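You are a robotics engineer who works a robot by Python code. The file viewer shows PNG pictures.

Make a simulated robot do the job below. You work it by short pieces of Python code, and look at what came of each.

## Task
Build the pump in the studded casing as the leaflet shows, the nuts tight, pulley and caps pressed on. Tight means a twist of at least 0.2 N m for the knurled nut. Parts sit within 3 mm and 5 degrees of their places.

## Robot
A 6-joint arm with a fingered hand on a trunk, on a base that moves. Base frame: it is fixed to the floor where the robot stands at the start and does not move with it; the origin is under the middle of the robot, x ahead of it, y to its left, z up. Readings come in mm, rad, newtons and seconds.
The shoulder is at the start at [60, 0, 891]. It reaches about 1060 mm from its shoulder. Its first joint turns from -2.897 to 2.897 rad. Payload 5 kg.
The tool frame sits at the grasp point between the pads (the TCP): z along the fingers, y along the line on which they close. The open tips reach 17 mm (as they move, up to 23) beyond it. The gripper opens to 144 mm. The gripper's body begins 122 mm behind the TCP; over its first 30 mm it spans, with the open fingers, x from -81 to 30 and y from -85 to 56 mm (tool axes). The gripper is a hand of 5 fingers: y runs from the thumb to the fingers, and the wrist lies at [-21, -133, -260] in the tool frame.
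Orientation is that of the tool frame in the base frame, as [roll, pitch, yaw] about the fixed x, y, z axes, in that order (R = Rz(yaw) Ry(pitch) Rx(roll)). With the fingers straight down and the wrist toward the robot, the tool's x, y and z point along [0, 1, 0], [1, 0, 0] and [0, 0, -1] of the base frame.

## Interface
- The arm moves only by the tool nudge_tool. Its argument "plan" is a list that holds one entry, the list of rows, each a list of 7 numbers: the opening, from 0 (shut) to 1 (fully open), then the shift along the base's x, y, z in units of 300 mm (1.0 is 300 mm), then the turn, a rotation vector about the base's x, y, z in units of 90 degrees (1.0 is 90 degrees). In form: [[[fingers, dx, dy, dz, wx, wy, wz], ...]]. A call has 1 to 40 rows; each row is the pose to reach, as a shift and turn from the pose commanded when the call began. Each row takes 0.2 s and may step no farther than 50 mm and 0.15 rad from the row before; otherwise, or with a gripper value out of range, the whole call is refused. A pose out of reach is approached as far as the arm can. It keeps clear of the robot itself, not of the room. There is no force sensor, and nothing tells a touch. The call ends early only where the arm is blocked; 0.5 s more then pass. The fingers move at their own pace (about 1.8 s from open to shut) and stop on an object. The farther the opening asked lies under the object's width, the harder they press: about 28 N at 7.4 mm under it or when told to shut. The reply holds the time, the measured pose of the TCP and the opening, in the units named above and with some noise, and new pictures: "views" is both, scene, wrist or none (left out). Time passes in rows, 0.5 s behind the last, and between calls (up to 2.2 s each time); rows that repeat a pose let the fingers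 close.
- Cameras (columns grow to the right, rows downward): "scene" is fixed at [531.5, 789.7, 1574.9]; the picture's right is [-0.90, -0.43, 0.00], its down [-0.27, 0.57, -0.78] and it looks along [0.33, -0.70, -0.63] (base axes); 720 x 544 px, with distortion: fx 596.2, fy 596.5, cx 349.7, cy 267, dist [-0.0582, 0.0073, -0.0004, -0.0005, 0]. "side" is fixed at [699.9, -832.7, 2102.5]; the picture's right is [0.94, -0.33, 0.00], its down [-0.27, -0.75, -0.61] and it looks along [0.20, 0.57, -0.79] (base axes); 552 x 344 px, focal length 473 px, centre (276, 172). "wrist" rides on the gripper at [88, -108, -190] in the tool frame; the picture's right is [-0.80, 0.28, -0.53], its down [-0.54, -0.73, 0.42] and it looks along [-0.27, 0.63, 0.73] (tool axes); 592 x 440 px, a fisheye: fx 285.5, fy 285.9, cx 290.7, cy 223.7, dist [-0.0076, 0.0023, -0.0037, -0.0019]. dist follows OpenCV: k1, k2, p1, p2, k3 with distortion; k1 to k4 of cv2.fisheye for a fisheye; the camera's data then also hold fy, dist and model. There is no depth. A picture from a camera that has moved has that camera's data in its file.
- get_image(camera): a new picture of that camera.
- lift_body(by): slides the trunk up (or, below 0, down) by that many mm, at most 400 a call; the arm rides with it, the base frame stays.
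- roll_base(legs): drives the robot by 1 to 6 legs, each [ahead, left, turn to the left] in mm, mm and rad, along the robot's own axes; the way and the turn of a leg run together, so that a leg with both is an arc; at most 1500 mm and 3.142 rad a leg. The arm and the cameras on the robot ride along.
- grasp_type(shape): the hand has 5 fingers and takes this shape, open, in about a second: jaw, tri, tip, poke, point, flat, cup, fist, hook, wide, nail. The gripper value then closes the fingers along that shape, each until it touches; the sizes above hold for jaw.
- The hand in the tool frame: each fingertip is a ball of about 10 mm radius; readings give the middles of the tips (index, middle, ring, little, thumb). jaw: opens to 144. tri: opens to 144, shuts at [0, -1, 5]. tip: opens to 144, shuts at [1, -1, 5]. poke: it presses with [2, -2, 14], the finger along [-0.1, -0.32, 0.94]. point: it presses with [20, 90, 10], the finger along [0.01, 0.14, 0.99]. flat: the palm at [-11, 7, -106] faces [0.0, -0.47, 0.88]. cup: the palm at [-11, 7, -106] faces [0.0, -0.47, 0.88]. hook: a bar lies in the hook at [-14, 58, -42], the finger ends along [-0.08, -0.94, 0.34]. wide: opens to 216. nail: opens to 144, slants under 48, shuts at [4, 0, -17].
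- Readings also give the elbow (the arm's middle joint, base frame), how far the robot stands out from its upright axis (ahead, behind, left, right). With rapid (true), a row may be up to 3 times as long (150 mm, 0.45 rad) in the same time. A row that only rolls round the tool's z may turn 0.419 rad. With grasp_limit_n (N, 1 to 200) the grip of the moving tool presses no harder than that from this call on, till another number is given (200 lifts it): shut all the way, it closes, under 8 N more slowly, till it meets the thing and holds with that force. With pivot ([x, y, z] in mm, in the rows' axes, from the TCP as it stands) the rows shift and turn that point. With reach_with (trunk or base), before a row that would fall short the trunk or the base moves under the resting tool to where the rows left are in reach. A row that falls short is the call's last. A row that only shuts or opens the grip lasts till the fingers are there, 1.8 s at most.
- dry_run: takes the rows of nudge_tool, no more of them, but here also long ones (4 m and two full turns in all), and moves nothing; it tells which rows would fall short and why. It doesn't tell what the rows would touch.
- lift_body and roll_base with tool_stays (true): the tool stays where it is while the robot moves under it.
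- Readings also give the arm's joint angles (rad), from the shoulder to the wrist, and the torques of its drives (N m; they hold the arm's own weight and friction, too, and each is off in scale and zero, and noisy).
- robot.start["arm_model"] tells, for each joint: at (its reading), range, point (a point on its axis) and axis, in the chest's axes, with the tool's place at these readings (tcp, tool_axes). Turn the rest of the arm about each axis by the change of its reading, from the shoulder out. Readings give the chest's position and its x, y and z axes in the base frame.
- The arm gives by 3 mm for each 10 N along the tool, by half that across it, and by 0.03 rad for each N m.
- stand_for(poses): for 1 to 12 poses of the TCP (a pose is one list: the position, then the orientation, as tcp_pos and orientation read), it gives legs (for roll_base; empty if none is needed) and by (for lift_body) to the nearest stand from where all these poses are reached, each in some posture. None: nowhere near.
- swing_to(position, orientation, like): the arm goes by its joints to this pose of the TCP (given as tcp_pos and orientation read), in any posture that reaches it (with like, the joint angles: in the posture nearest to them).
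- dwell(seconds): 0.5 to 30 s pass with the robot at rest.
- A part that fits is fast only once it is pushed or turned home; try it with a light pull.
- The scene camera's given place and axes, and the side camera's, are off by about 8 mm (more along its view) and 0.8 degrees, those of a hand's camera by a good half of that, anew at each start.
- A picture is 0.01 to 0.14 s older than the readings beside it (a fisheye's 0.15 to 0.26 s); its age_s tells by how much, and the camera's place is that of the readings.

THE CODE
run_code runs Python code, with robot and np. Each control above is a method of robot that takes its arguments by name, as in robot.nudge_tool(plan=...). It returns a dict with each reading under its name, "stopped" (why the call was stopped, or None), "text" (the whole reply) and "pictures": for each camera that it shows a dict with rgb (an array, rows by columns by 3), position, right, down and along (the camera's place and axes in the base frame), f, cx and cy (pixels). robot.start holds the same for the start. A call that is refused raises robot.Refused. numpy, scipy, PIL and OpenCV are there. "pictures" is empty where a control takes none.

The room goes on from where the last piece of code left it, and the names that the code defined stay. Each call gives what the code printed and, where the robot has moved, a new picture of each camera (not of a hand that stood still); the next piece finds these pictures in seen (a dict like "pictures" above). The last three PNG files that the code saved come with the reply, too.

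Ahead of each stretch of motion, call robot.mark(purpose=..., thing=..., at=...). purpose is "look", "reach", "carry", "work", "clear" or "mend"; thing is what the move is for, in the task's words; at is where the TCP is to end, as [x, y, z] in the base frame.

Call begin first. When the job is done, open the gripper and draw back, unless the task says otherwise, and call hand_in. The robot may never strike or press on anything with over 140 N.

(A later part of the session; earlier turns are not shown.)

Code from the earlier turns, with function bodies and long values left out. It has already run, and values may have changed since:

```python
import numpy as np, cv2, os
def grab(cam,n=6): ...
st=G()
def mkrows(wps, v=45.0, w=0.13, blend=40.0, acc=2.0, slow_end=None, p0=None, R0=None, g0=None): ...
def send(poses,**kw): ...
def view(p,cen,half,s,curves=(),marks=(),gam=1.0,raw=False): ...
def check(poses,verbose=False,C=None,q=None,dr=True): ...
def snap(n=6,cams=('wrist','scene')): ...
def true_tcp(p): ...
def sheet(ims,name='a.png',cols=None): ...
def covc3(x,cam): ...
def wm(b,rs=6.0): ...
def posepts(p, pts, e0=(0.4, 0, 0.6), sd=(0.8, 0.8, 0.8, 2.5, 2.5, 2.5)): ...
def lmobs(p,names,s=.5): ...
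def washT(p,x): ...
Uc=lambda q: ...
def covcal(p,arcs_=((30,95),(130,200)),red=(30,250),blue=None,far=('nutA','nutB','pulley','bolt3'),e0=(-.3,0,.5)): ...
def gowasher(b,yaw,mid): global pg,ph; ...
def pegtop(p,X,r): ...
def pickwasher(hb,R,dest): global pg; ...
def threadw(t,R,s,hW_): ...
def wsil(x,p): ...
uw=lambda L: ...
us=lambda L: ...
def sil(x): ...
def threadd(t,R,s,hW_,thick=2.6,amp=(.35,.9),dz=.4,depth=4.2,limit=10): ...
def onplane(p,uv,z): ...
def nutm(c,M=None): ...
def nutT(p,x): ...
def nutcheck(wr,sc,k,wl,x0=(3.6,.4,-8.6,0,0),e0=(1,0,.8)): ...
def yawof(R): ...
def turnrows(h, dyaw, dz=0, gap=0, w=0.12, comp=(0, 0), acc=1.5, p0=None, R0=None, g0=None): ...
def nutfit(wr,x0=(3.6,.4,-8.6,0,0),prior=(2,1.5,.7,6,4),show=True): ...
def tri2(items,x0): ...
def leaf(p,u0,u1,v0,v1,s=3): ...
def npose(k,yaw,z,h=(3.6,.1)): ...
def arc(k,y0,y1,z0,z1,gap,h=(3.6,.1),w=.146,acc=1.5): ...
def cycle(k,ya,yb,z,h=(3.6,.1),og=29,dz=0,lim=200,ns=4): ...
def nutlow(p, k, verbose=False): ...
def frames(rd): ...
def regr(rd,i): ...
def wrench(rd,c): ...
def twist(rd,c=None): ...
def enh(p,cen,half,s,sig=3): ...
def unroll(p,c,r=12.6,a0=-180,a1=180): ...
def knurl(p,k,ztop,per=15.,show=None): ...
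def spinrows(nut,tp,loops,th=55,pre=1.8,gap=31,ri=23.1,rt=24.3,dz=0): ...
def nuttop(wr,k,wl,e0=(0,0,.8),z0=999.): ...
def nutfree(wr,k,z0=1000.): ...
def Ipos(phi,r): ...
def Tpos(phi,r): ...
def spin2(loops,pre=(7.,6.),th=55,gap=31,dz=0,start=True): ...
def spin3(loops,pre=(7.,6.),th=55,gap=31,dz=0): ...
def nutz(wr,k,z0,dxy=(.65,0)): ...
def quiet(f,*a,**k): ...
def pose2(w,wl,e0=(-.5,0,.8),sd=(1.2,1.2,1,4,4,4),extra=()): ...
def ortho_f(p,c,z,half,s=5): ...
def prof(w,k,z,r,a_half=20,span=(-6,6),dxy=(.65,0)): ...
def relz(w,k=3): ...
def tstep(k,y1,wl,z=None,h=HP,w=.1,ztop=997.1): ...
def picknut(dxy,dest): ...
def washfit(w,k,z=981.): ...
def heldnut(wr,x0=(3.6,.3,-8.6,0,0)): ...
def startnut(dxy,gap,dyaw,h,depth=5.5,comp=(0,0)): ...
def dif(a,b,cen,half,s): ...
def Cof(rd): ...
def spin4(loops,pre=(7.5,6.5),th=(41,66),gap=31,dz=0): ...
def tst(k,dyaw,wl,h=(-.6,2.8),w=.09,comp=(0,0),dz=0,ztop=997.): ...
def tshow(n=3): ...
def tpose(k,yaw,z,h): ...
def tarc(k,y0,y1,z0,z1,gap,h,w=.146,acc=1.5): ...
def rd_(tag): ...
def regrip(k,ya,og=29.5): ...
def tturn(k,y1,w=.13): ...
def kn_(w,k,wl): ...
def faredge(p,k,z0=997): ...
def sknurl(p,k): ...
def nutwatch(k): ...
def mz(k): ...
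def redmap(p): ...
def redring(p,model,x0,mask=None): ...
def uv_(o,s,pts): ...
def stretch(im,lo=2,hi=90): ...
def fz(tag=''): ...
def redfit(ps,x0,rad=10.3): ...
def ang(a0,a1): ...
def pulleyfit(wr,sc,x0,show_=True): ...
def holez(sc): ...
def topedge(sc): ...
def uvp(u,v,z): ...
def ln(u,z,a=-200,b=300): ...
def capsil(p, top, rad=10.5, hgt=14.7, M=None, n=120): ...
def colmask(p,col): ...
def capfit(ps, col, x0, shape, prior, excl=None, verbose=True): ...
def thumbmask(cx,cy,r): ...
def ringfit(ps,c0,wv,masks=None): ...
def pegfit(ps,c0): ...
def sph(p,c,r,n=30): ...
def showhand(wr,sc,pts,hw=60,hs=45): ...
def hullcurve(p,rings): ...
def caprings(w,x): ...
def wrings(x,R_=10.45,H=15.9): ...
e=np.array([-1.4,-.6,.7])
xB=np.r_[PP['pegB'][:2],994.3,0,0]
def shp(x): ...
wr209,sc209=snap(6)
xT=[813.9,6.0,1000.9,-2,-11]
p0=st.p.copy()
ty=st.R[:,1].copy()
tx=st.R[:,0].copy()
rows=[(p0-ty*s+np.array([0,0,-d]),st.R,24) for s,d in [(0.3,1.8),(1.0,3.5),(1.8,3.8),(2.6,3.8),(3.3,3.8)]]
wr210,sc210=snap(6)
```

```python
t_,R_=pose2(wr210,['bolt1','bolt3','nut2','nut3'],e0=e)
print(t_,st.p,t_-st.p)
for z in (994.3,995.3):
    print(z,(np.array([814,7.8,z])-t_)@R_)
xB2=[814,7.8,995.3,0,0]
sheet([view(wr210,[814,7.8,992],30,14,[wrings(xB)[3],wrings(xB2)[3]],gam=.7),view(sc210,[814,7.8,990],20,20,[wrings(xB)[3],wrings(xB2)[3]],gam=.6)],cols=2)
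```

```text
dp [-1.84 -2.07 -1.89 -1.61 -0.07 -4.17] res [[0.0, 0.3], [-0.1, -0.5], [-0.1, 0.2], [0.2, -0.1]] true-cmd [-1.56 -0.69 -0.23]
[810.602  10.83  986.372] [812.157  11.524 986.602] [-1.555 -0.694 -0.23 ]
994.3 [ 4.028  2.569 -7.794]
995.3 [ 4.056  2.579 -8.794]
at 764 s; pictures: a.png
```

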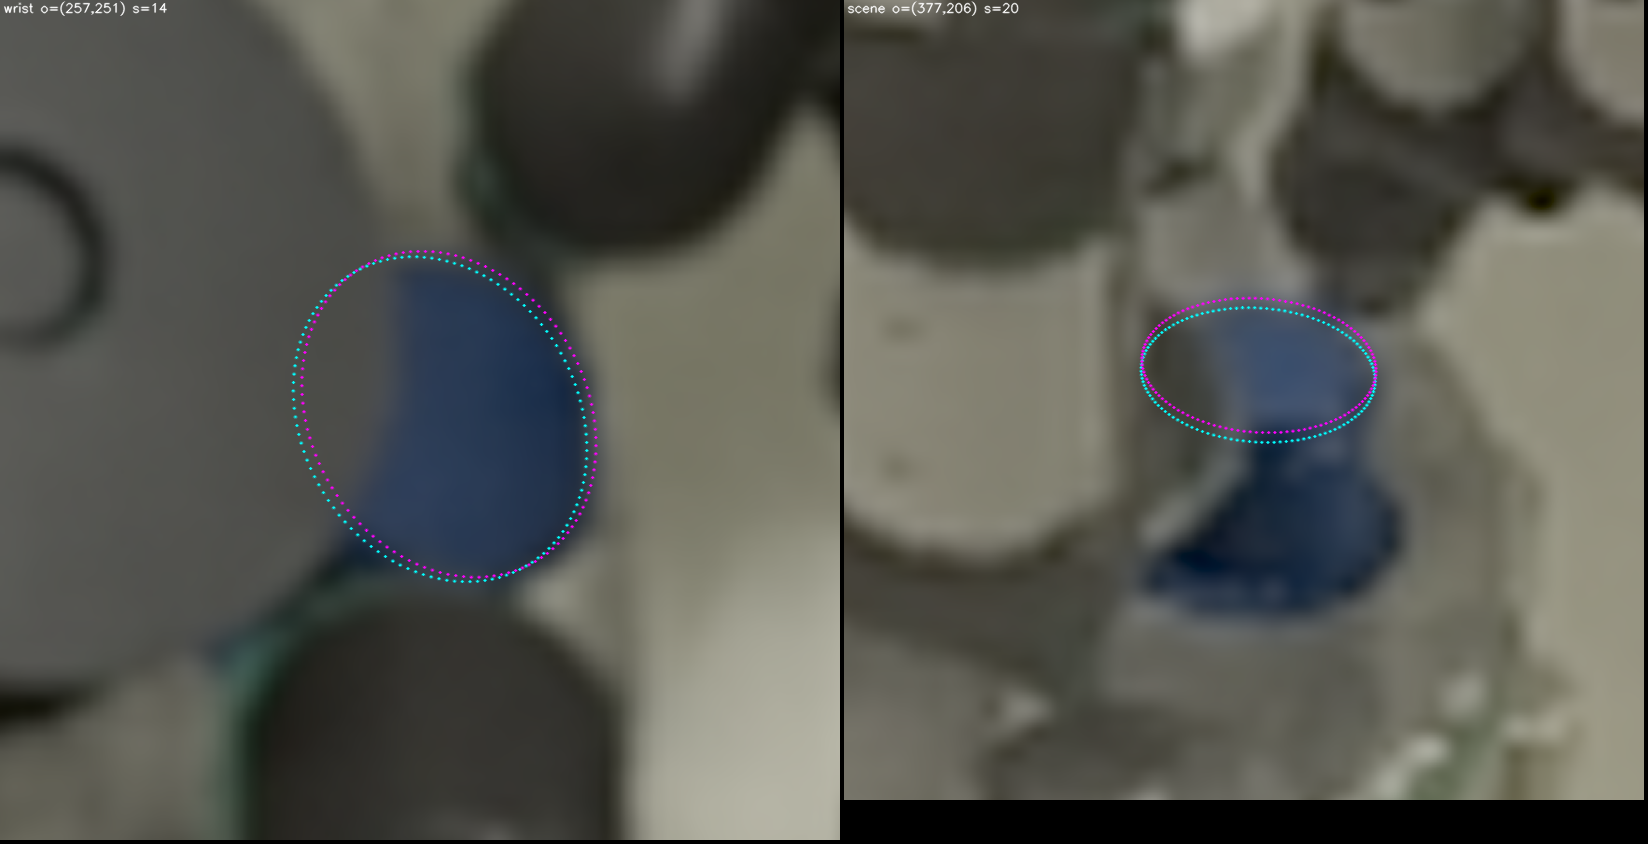

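```python
p0=st.p.copy()
pa=p0+ty*2.4+tx*0.1; pa[2]=993.8
rows=[(p0+ty*1.2+np.array([0,0,2.0]),st.R,24),(p0+ty*2.2+np.array([0,0,5.5]),st.R,24),(pa,st.R,20),(pa,st.R,0),(pa,st.R,0)]
rows+=[(pa+np.array([0,0,-d]),st.R,0) for d in (2,5,9,13,17,20)]
robot.mark(purpose='work',thing='blue cap',at=[float(pa[0]),float(pa[1]),988.])
send(rows,grasp_limit_n=26)
fz('press1')
wr211,sc211=snap(6)
t_,R_=pose2(wr211,['bolt1','bolt3','nut2','nut3'],e0=np.array(e)+[0,0,12],sd=(2,2,4,15,15,8))
print(t_,(np.array([814,8,995.3])-t_)@R_)
sheet([view(wr211,[814,7.8,992],60,7,[wrings(xB2)[3]],gam=.7),view(sc211,[814,7.8,995],36,11,[wrings(xB2)[3]],gam=.6)],cols=2)
```

```text
t 767.6 tcp [812.0, 8.3, 984.5] yaw -98.7 gap 0.5 q [-0.96  0.63  1.54 -0.79  1.97  2.36] tq [ -0.5 -10.4  -8.2   0.9  -1.4  -0.6] chest 1180.8 tips [6.1, 6.3, -17.6] [-12.6, -3.5, -84.2] [2.9, -8.3, -20.9]
  rows 11 err [ 0.1 -0.8 10.7] [-0.005 -0.012 -0.013]
    press1 F [ -0.3   2.2 -22.2] tips [[6.5, 6.4, -18.0], [3.5, -8.3, -21.1]] d 15.3
  cam-tcp err [ 1.48  0.1  11.85] [-0.004 -0.01  -0.009]
dp [-2.6  -1.59 -1.56 -1.23  0.87 -1.62] res [[0.1, 0.3], [-0.2, -0.3], [0.2, 0.0], [-0.0, -0.0]] true-cmd [-1.12 -1.48 10.28]
[810.801   7.653 984.083] [  3.525  -0.747 -11.099]
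at 768 s; pictures: scene, wrist, side, a.png
```

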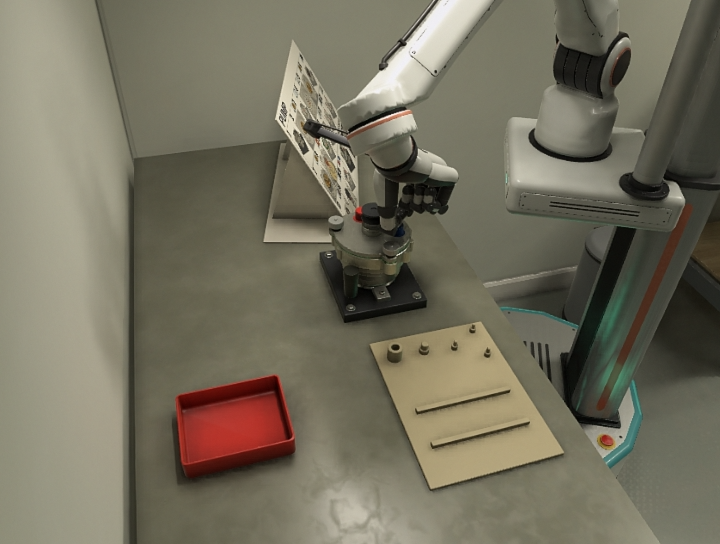

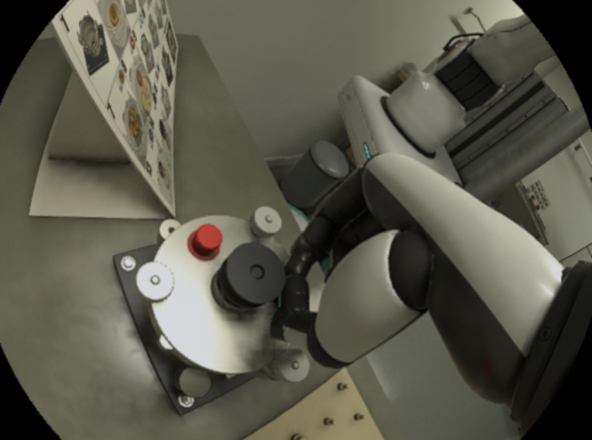

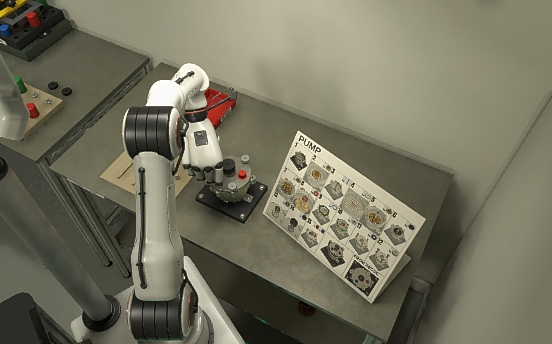

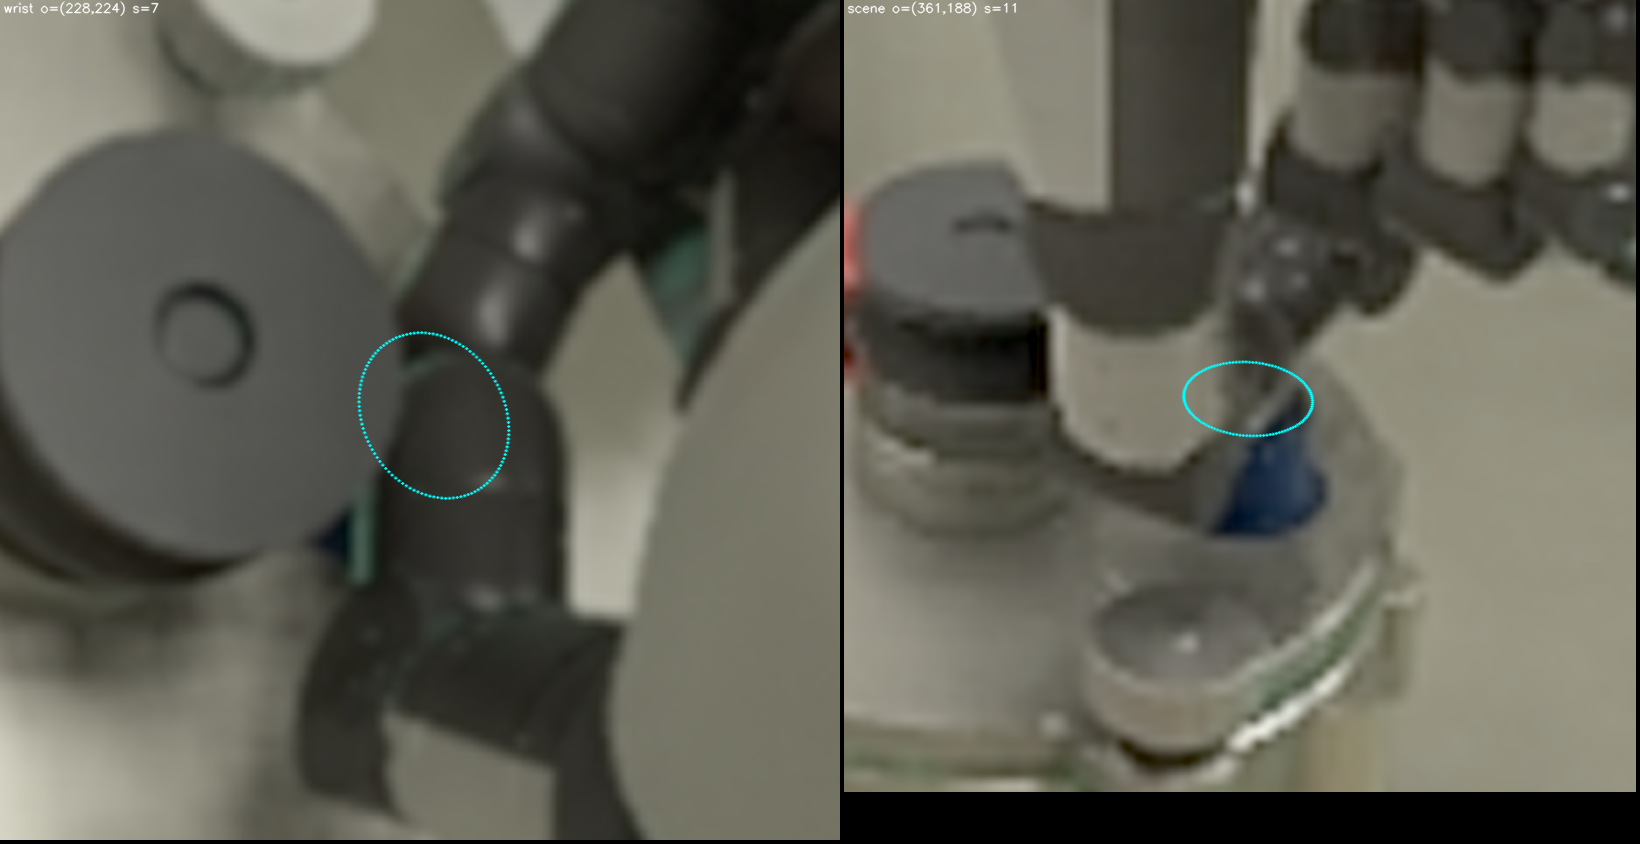

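```python
p0=st.p.copy()
rows=[(p0+ty*s+np.array([0,0,-d]),st.R,0) for s,d in [(0.4,2.5),(0.8,5),(1.1,7),(1.1,7.5),(1.1,7.5)]]
send(rows)
fz('press2')
wr212,sc212=snap(6)
t_,R_=pose2(wr212,['bolt1','bolt3','nut2','nut3'],e0=np.array(e)+[0,0,17],sd=(2,2,4,15,15,8))
print(t_,(np.array([814,8,995.3])-t_)@R_)
sheet([view(wr212,[814,7.8,992],60,7,[wrings(xB2)[3]],gam=.7),view(sc212,[814,7.8,995],36,11,[wrings(xB2)[3]],gam=.6)],cols=2)
```

```text
t 768.7 tcp [812.8, 7.1, 984.5] yaw -98.5 gap 2.5 q [-0.97  0.63  1.54 -0.78  1.96  2.37] tq [-1.3 -5.6 -4.5  1.9 -1.6 -0.9] chest 1180.8 tips [6.1, 5.5, -19.0] [-12.6, -3.5, -84.2] [3.6, -8.6, -21.0]
  rows 5 err [ 1.  -0.9 18.2] [-0.002 -0.013 -0.009]
!! check time: 768.7
tcp_pos: [812.8, 7.1, 984.5]
orientation: [3.139, -0.041, -0.149]
finger_gap: 2.5
shape: nail
fingertips: [[6.1, 5.5, -19.0], [-12.6, -3.5, -84.2], [-34.9, -5.9, -92.7], [-53.0, -7.5, -99.6], [3.6, -8.6, -21.0]]
joint angles: [-0.967, 0.628, 0.0, 1.545, -0.785, 1.958, 2.367]
joint torques: [-1.29, -5.58, -1.36, -4.51, 1.94, -1.6, -0.92]
elbow: [682.6, -191.6, 1444.6]
joints allow a turn about the tool's z of: [0.873, -6.283]
trunk travel left (down, up): [-590.0, 0.0]
robot x, y, heading: [543.8, -433.9, 0.265]
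stands out: [517.0, 319.0, 556.0, 319.0]
chest position: [544.3, -434.9, 1180.8]
chest axes: [[0.9654, 0.2607, 0.0008], [-0.2607, 0.9654, -0.0003], [-0.0008, 0.0001, 1.0]]
    press2 F [ -2.6   1.  -32.1] tips [[6.6, 5.3, -19.5], [3.7, -8.4, -21.6]] d 14.2
  cam-tcp err [ 0.94  1.09 18.75] [-0.001 -0.015 -0.005]
dp [-2.02 -1.97 -1.98 -0.59  2.7  -1.9 ] res [[0.1, 0.2], [-0.2, -0.2], [0.2, -0.0], [-0.0, -0.0]] true-cmd [-1.09 -0.88 16.77]
[810.68    7.159 983.074] [  3.642  -1.278 -12.096]
at 769 s; pictures: scene, wrist, side, a.png
```

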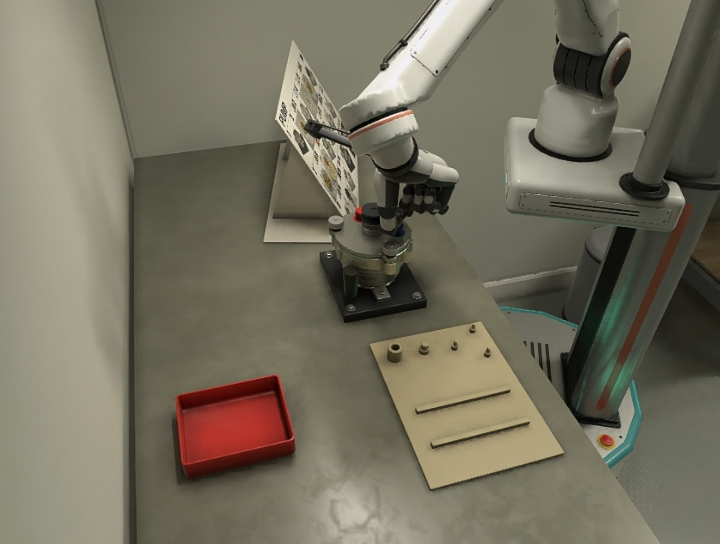

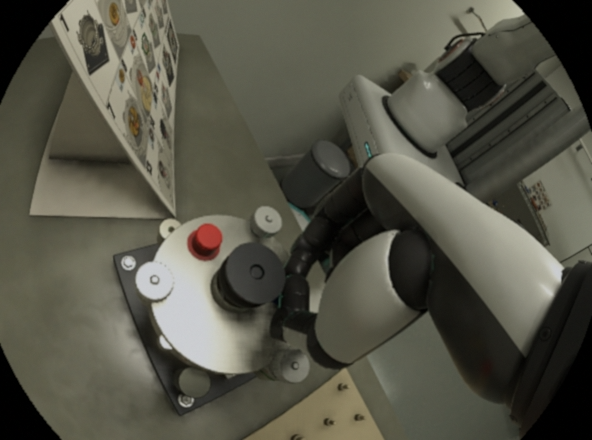

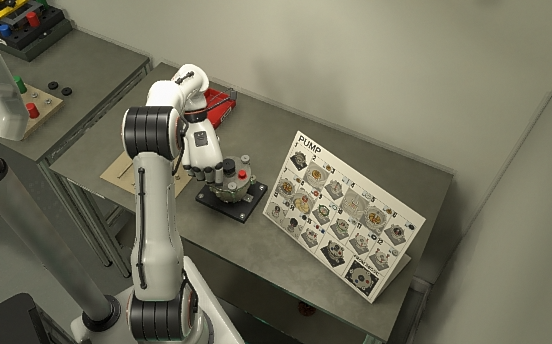

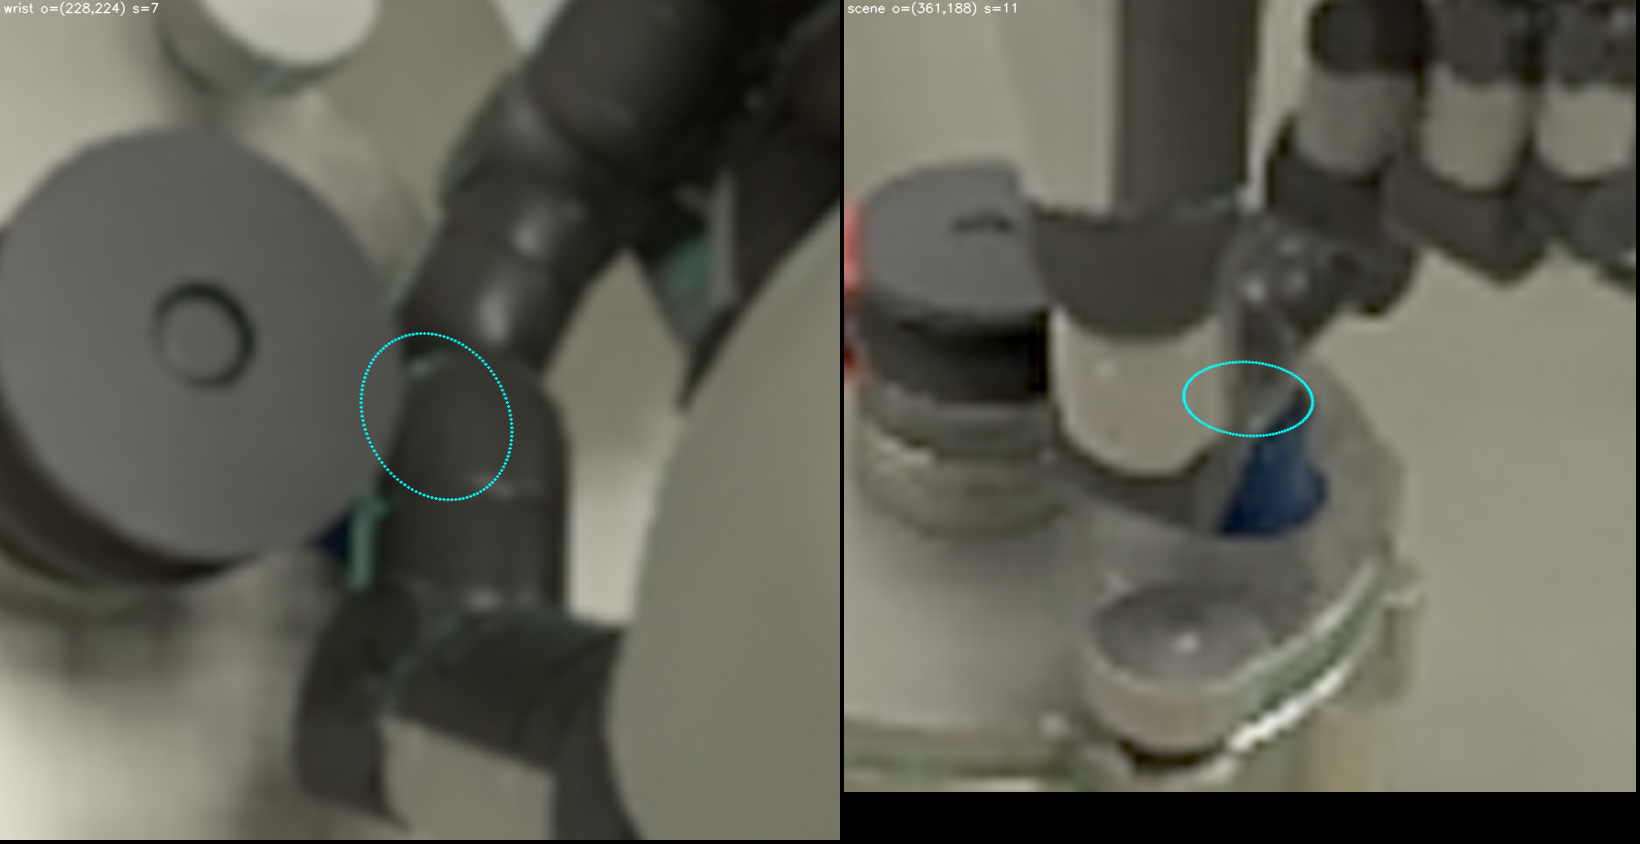

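```python
p0=st.p.copy(); pg=pa.copy(); pg[2]=984.4
Z=lambda p,z:np.array([p[0],p[1],z])
rows=[(Z(p0,971),st.R,0),(Z(pa*.5+p0*.5,980),st.R,0),(Z(pa,989),st.R,0),(Z(pa,993.5),st.R,10),(Z(pa,994),st.R,25),(Z(pa,993),st.R,25),(Z(pa,989),st.R,25),(Z(pa,985.5),st.R,25),(pg,st.R,25)]
robot.mark(purpose='reach',thing='blue cap',at=[float(v) for v in pg])
send(rows,grasp_limit_n=16)
fz('open')
wr213,sc213=snap(6)
t_,R_=pose2(wr213,['bolt1','bolt3','nut2','nut3'],e0=e)
print(t_,(np.array([814,8,995.3])-t_)@R_)
sheet([view(wr213,[814,7.8,992],40,10,[wrings(xB2)[3]],gam=.7),view(sc213,[814,7.8,990],24,16,[wrings(xB2)[3]],gam=.6)],cols=2)
```

```text
t 771.3 tcp [812.8, 7.8, 986.3] yaw -98.1 gap 26.0 q [-0.96  0.62  1.55 -0.78  1.96  2.35] tq [  0.3 -19.  -15.4  -0.3   0.8   0. ] chest 1179.3 tips [2.9, 24.2, -16.0] [-13.3, -5.2, -66.4] [2.4, -24.1, -18.4]
  rows 9 err [ 0.9 -1.3  1.9] [-0.003  0.002 -0.003]
    open F [ 0.2  0.3 -0.4] tips [[3.9, 23.9, -16.4], [3.3, -23.4, -18.6]] d 47.4
  cam-tcp err [ 0.1  -0.47  1.78] [-0.003  0.002 -0.001]
dp [-1.27 -1.24 -2.03  0.5   0.17  0.49] res [[0.1, 0.2], [-0.4, -0.1], [0.0, -0.3], [0.1, 0.2]] true-cmd [-1.18 -1.71 -0.25]
[810.746   7.427 984.152] [  3.425  -0.961 -11.07 ]
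at 771 s; pictures: scene, wrist, side, a.png
```

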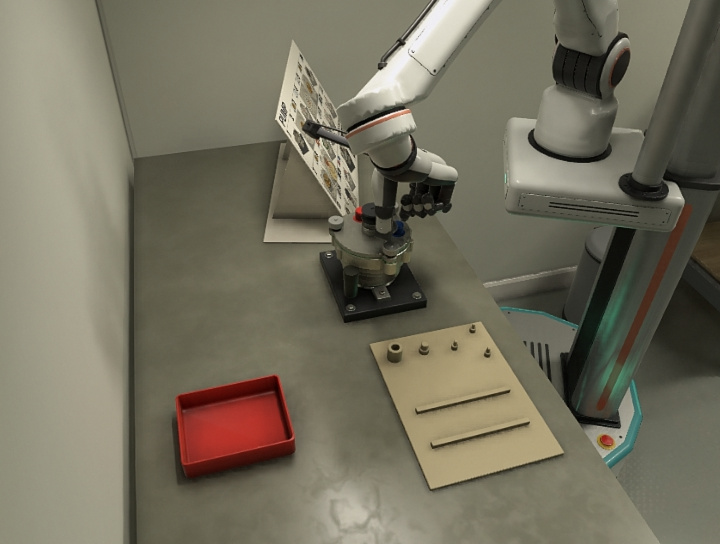

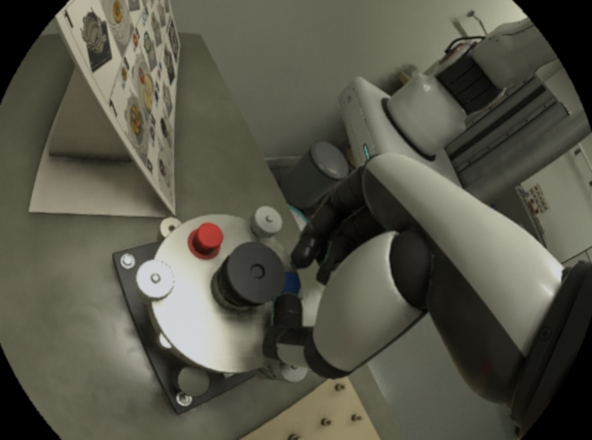

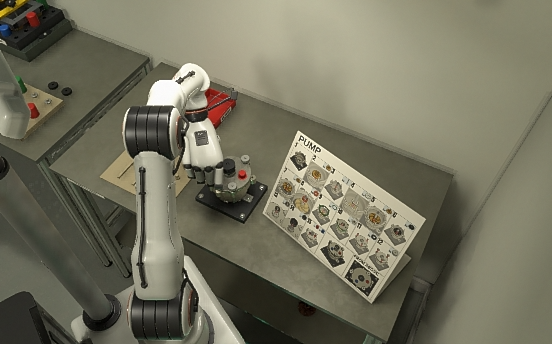

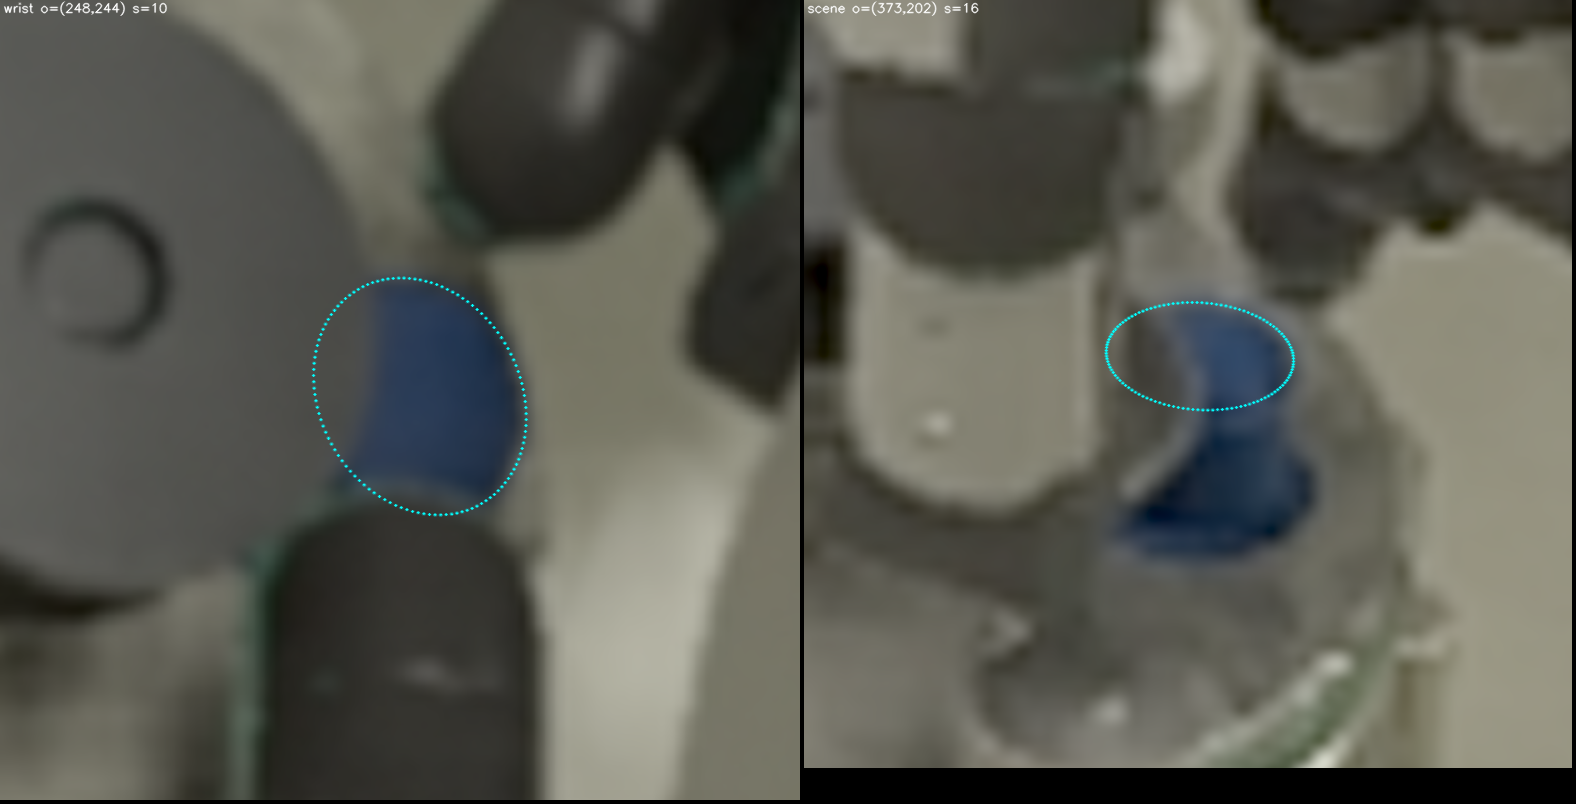

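```python
pg=st.p-ty*0.8+np.array([0,0,-0.4])
rows=[(pg,st.R,19)]+[(pg,st.R,0)]*4+[(pg+np.array([0,0,d]),st.R,0) for d in (1.2,2.5,3.8)]
robot.mark(purpose='work',thing='blue cap',at=[float(v) for v in rows[-1][0]])
send(rows,grasp_limit_n=16)
fz('pull')
wr214,sc214=snap(6)
t_,R_=pose2(wr214,['bolt1','bolt3','nut2','nut3'],e0=e,sd=(1.5,1.5,3,6,6,4))
print(t_,(np.array([814,8,994.3])-t_)@R_)
sheet([view(wr213,[814,7.8,992],40,10,[wrings(xB)[3]],gam=.7),view(sc213,[814,7.8,990],24,16,[wrings(xB)[3]],gam=.6),view(wr214,[814,7.8,992],40,10,[wrings(xB)[3]],gam=.7),view(sc214,[814,7.8,990],24,16,[wrings(xB)[3]],gam=.6)],cols=2)
```

```text
t 774.0 tcp [811.3, 9.8, 986.9] yaw -98.2 gap 14.0 q [-0.96  0.62  1.54 -0.78  1.97  2.35] tq [  0.7 -21.2 -17.   -1.1   0.8   0.1] chest 1179.2 tips [4.7, 17.5, -14.9] [-12.4, -3.1, -82.7] [4.8, -16.7, -18.3]
  rows 8 err [-0.7 -0.1 -0.9] [-0.003  0.004 -0.004]
    pull F [2.  0.4 4.3] tips [[6.0, 18.4, -16.0], [5.2, -16.8, -18.1]] d 35.3
  cam-tcp err [ 0.82  0.68 -0.8 ] [-0.002  0.003 -0.   ]
dp [-2.78 -2.09 -2.69 -1.04 -1.14 -1.56] res [[0.1, 0.1], [-0.2, -0.2], [0.1, -0.0], [0.1, 0.0]] true-cmd [-1.96 -1.41 -3.49]
[810.073   8.513 984.303] [ 4.217  0.014 -9.892]
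at 774 s; pictures: scene, wrist, side, a.png
```

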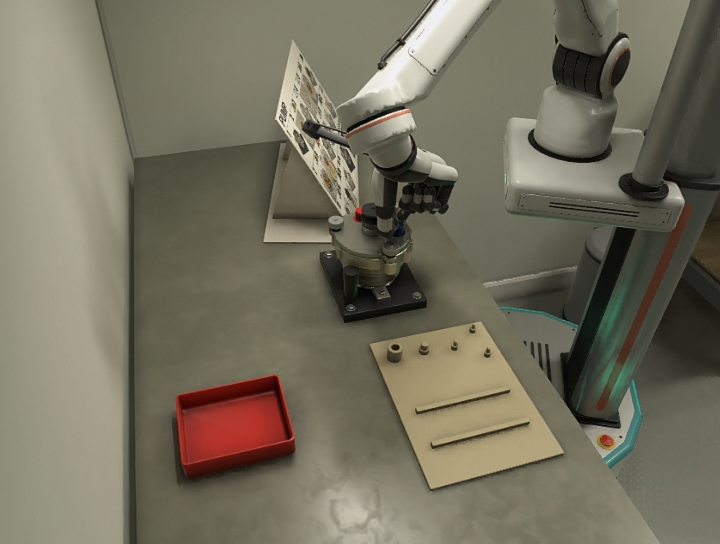

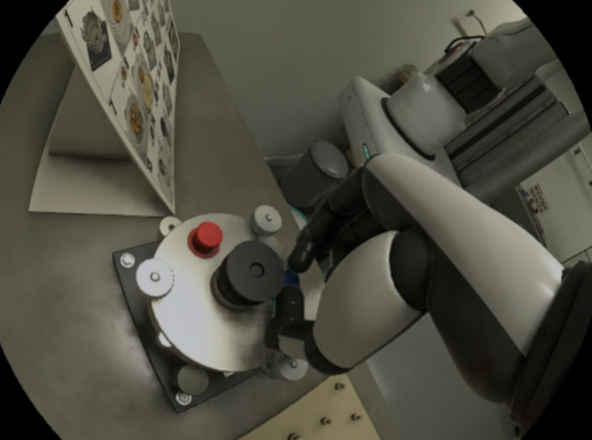

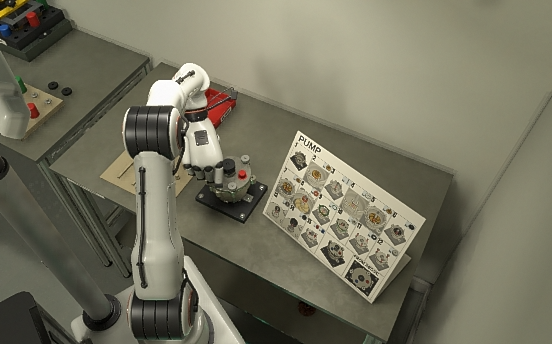

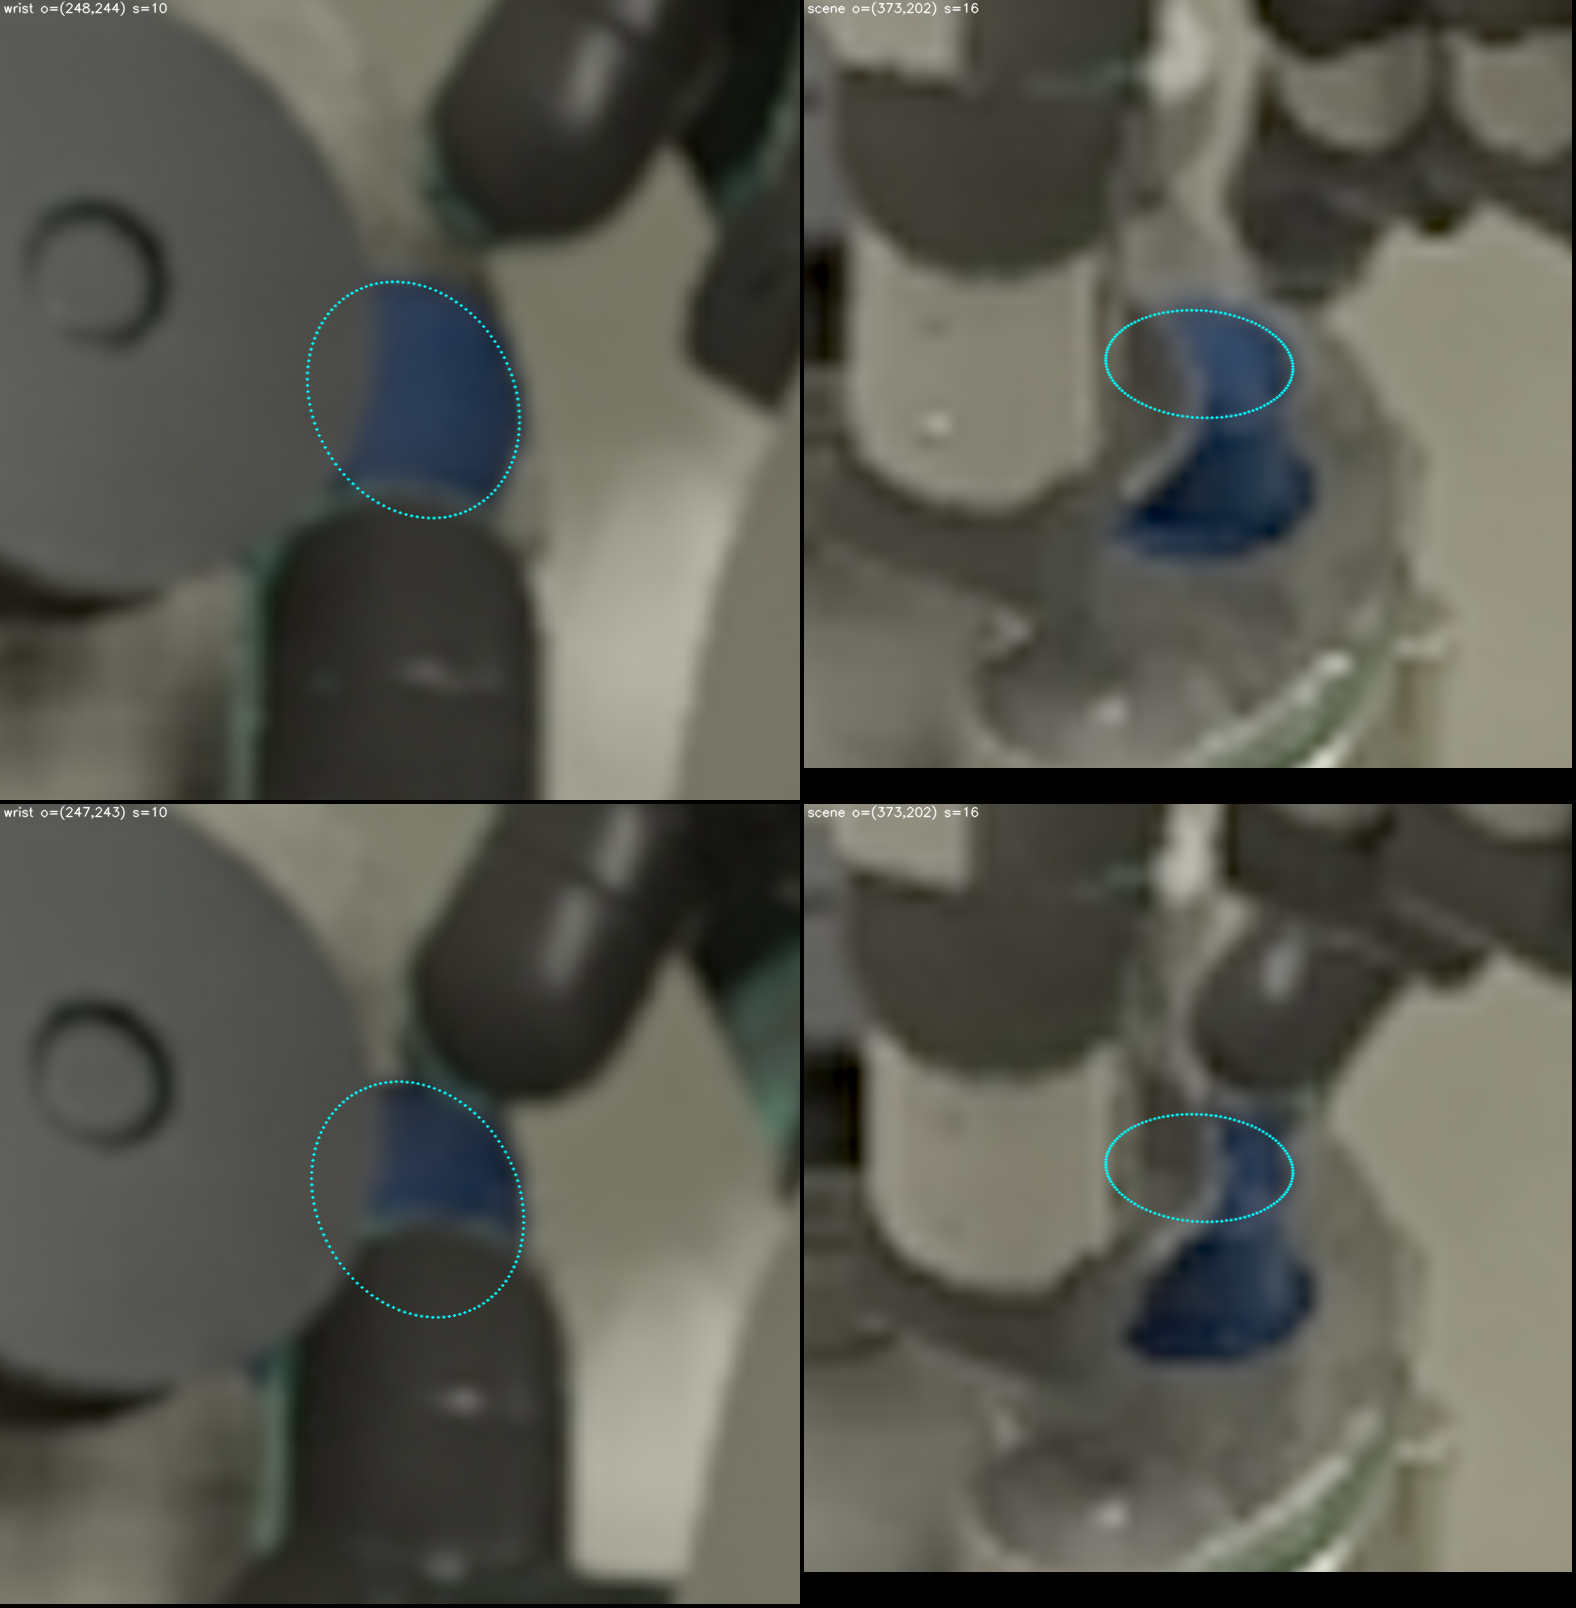

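```python
p0=st.p.copy(); pl=p0+np.array([0,0,-2.5])
rows=[(pl,st.R,0),(pl,st.R,25),(pl+np.array([0,0,1.]),st.R,25)]
pe=np.array([745.,-25.,1120.])
rows+=mkrows([(pl+np.array([-3,0.4,28.]),None,25),(pl+np.array([-10,0,68.]),None,40),(pe,None,144)],v=30,blend=[12,30],p0=rows[-1][0],g0=25)
print(len(rows),[ (r_[0].round(0).tolist(),round(r_[2])) for r_ in rows])
print(check(rows))
```

```text
13 [([812.0, 10.0, 985.0], 0), ([812.0, 10.0, 985.0], 25), ([812.0, 10.0, 986.0], 25), ([811.0, 10.0, 994.0], 25), ([809.0, 10.0, 1015.0], 27), ([803.0, 9.0, 1044.0], 38), ([793.0, 4.0, 1062.0], 56), ([784.0, -1.0, 1075.0], 74), ([774.0, -7.0, 1086.0], 91), ([764.0, -13.0, 1097.0], 109), ([755.0, -19.0, 1109.0], 126), ([747.0, -24.0, 1117.0], 140), ([745.0, -25.0, 1120.0], 144)]
n 13 min clear [244 130 286] max dq 0.08 min|q6| 1.96 q end [-1.06  0.33  0.    1.63 -0.92  2.29  2.21]
every row is in reach
[-1.061  0.332  0.     1.633 -0.925  2.293  2.214]
at 774 s; pictures: scene, wrist, side
```

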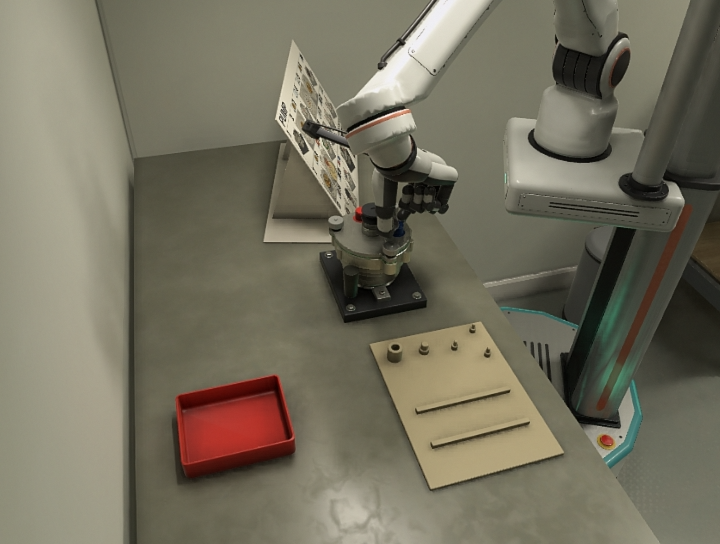

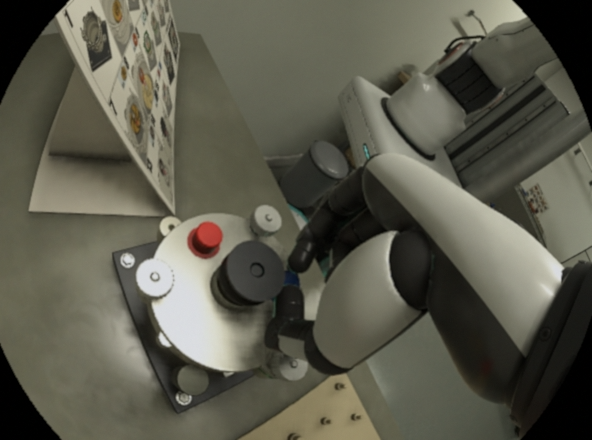

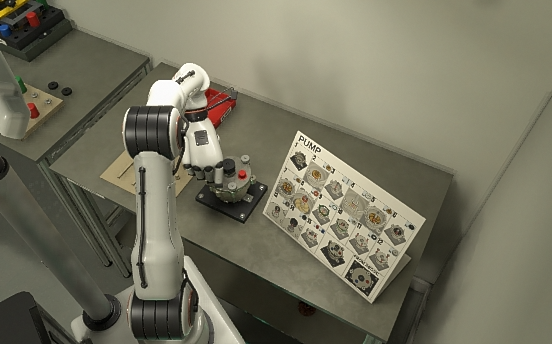

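```python
robot.mark(purpose='clear',thing='blue cap',at=[float(v) for v in pe])
send(rows)
wr215,sc215=snap(8)
sd215=grab('side',4)
c0=[852,22,980]
sheet([view(wr215,c0,80,6,gam=.8),view(sc215,[852,22,950],70,6.8,gam=.7),view(sd215,[852,22,950],45,10,gam=.7)],cols=2)
```

```text
t 777.8 tcp [745.6, -26.1, 1121.0] yaw -98.1 gap 102.1 q [-1.06  0.33  1.63 -0.92  2.3   2.21] tq [  0.1 -15.6 -17.   -0.4   0.8  -0.1] chest 1179.3 tips [0.2, 61.9, 6.0] [-11.0, -5.1, -66.9] [-1.7, -61.7, 4.5]
  rows 13 err [ 0.6 -1.1  1. ] [ 0.001  0.003 -0.002]
  cam-tcp err [ 0.62 -0.09  1.91] [-0.001  0.002 -0.001]
scaled 0.9895833333333334
at 778 s; pictures: scene, wrist, side, a.png
```

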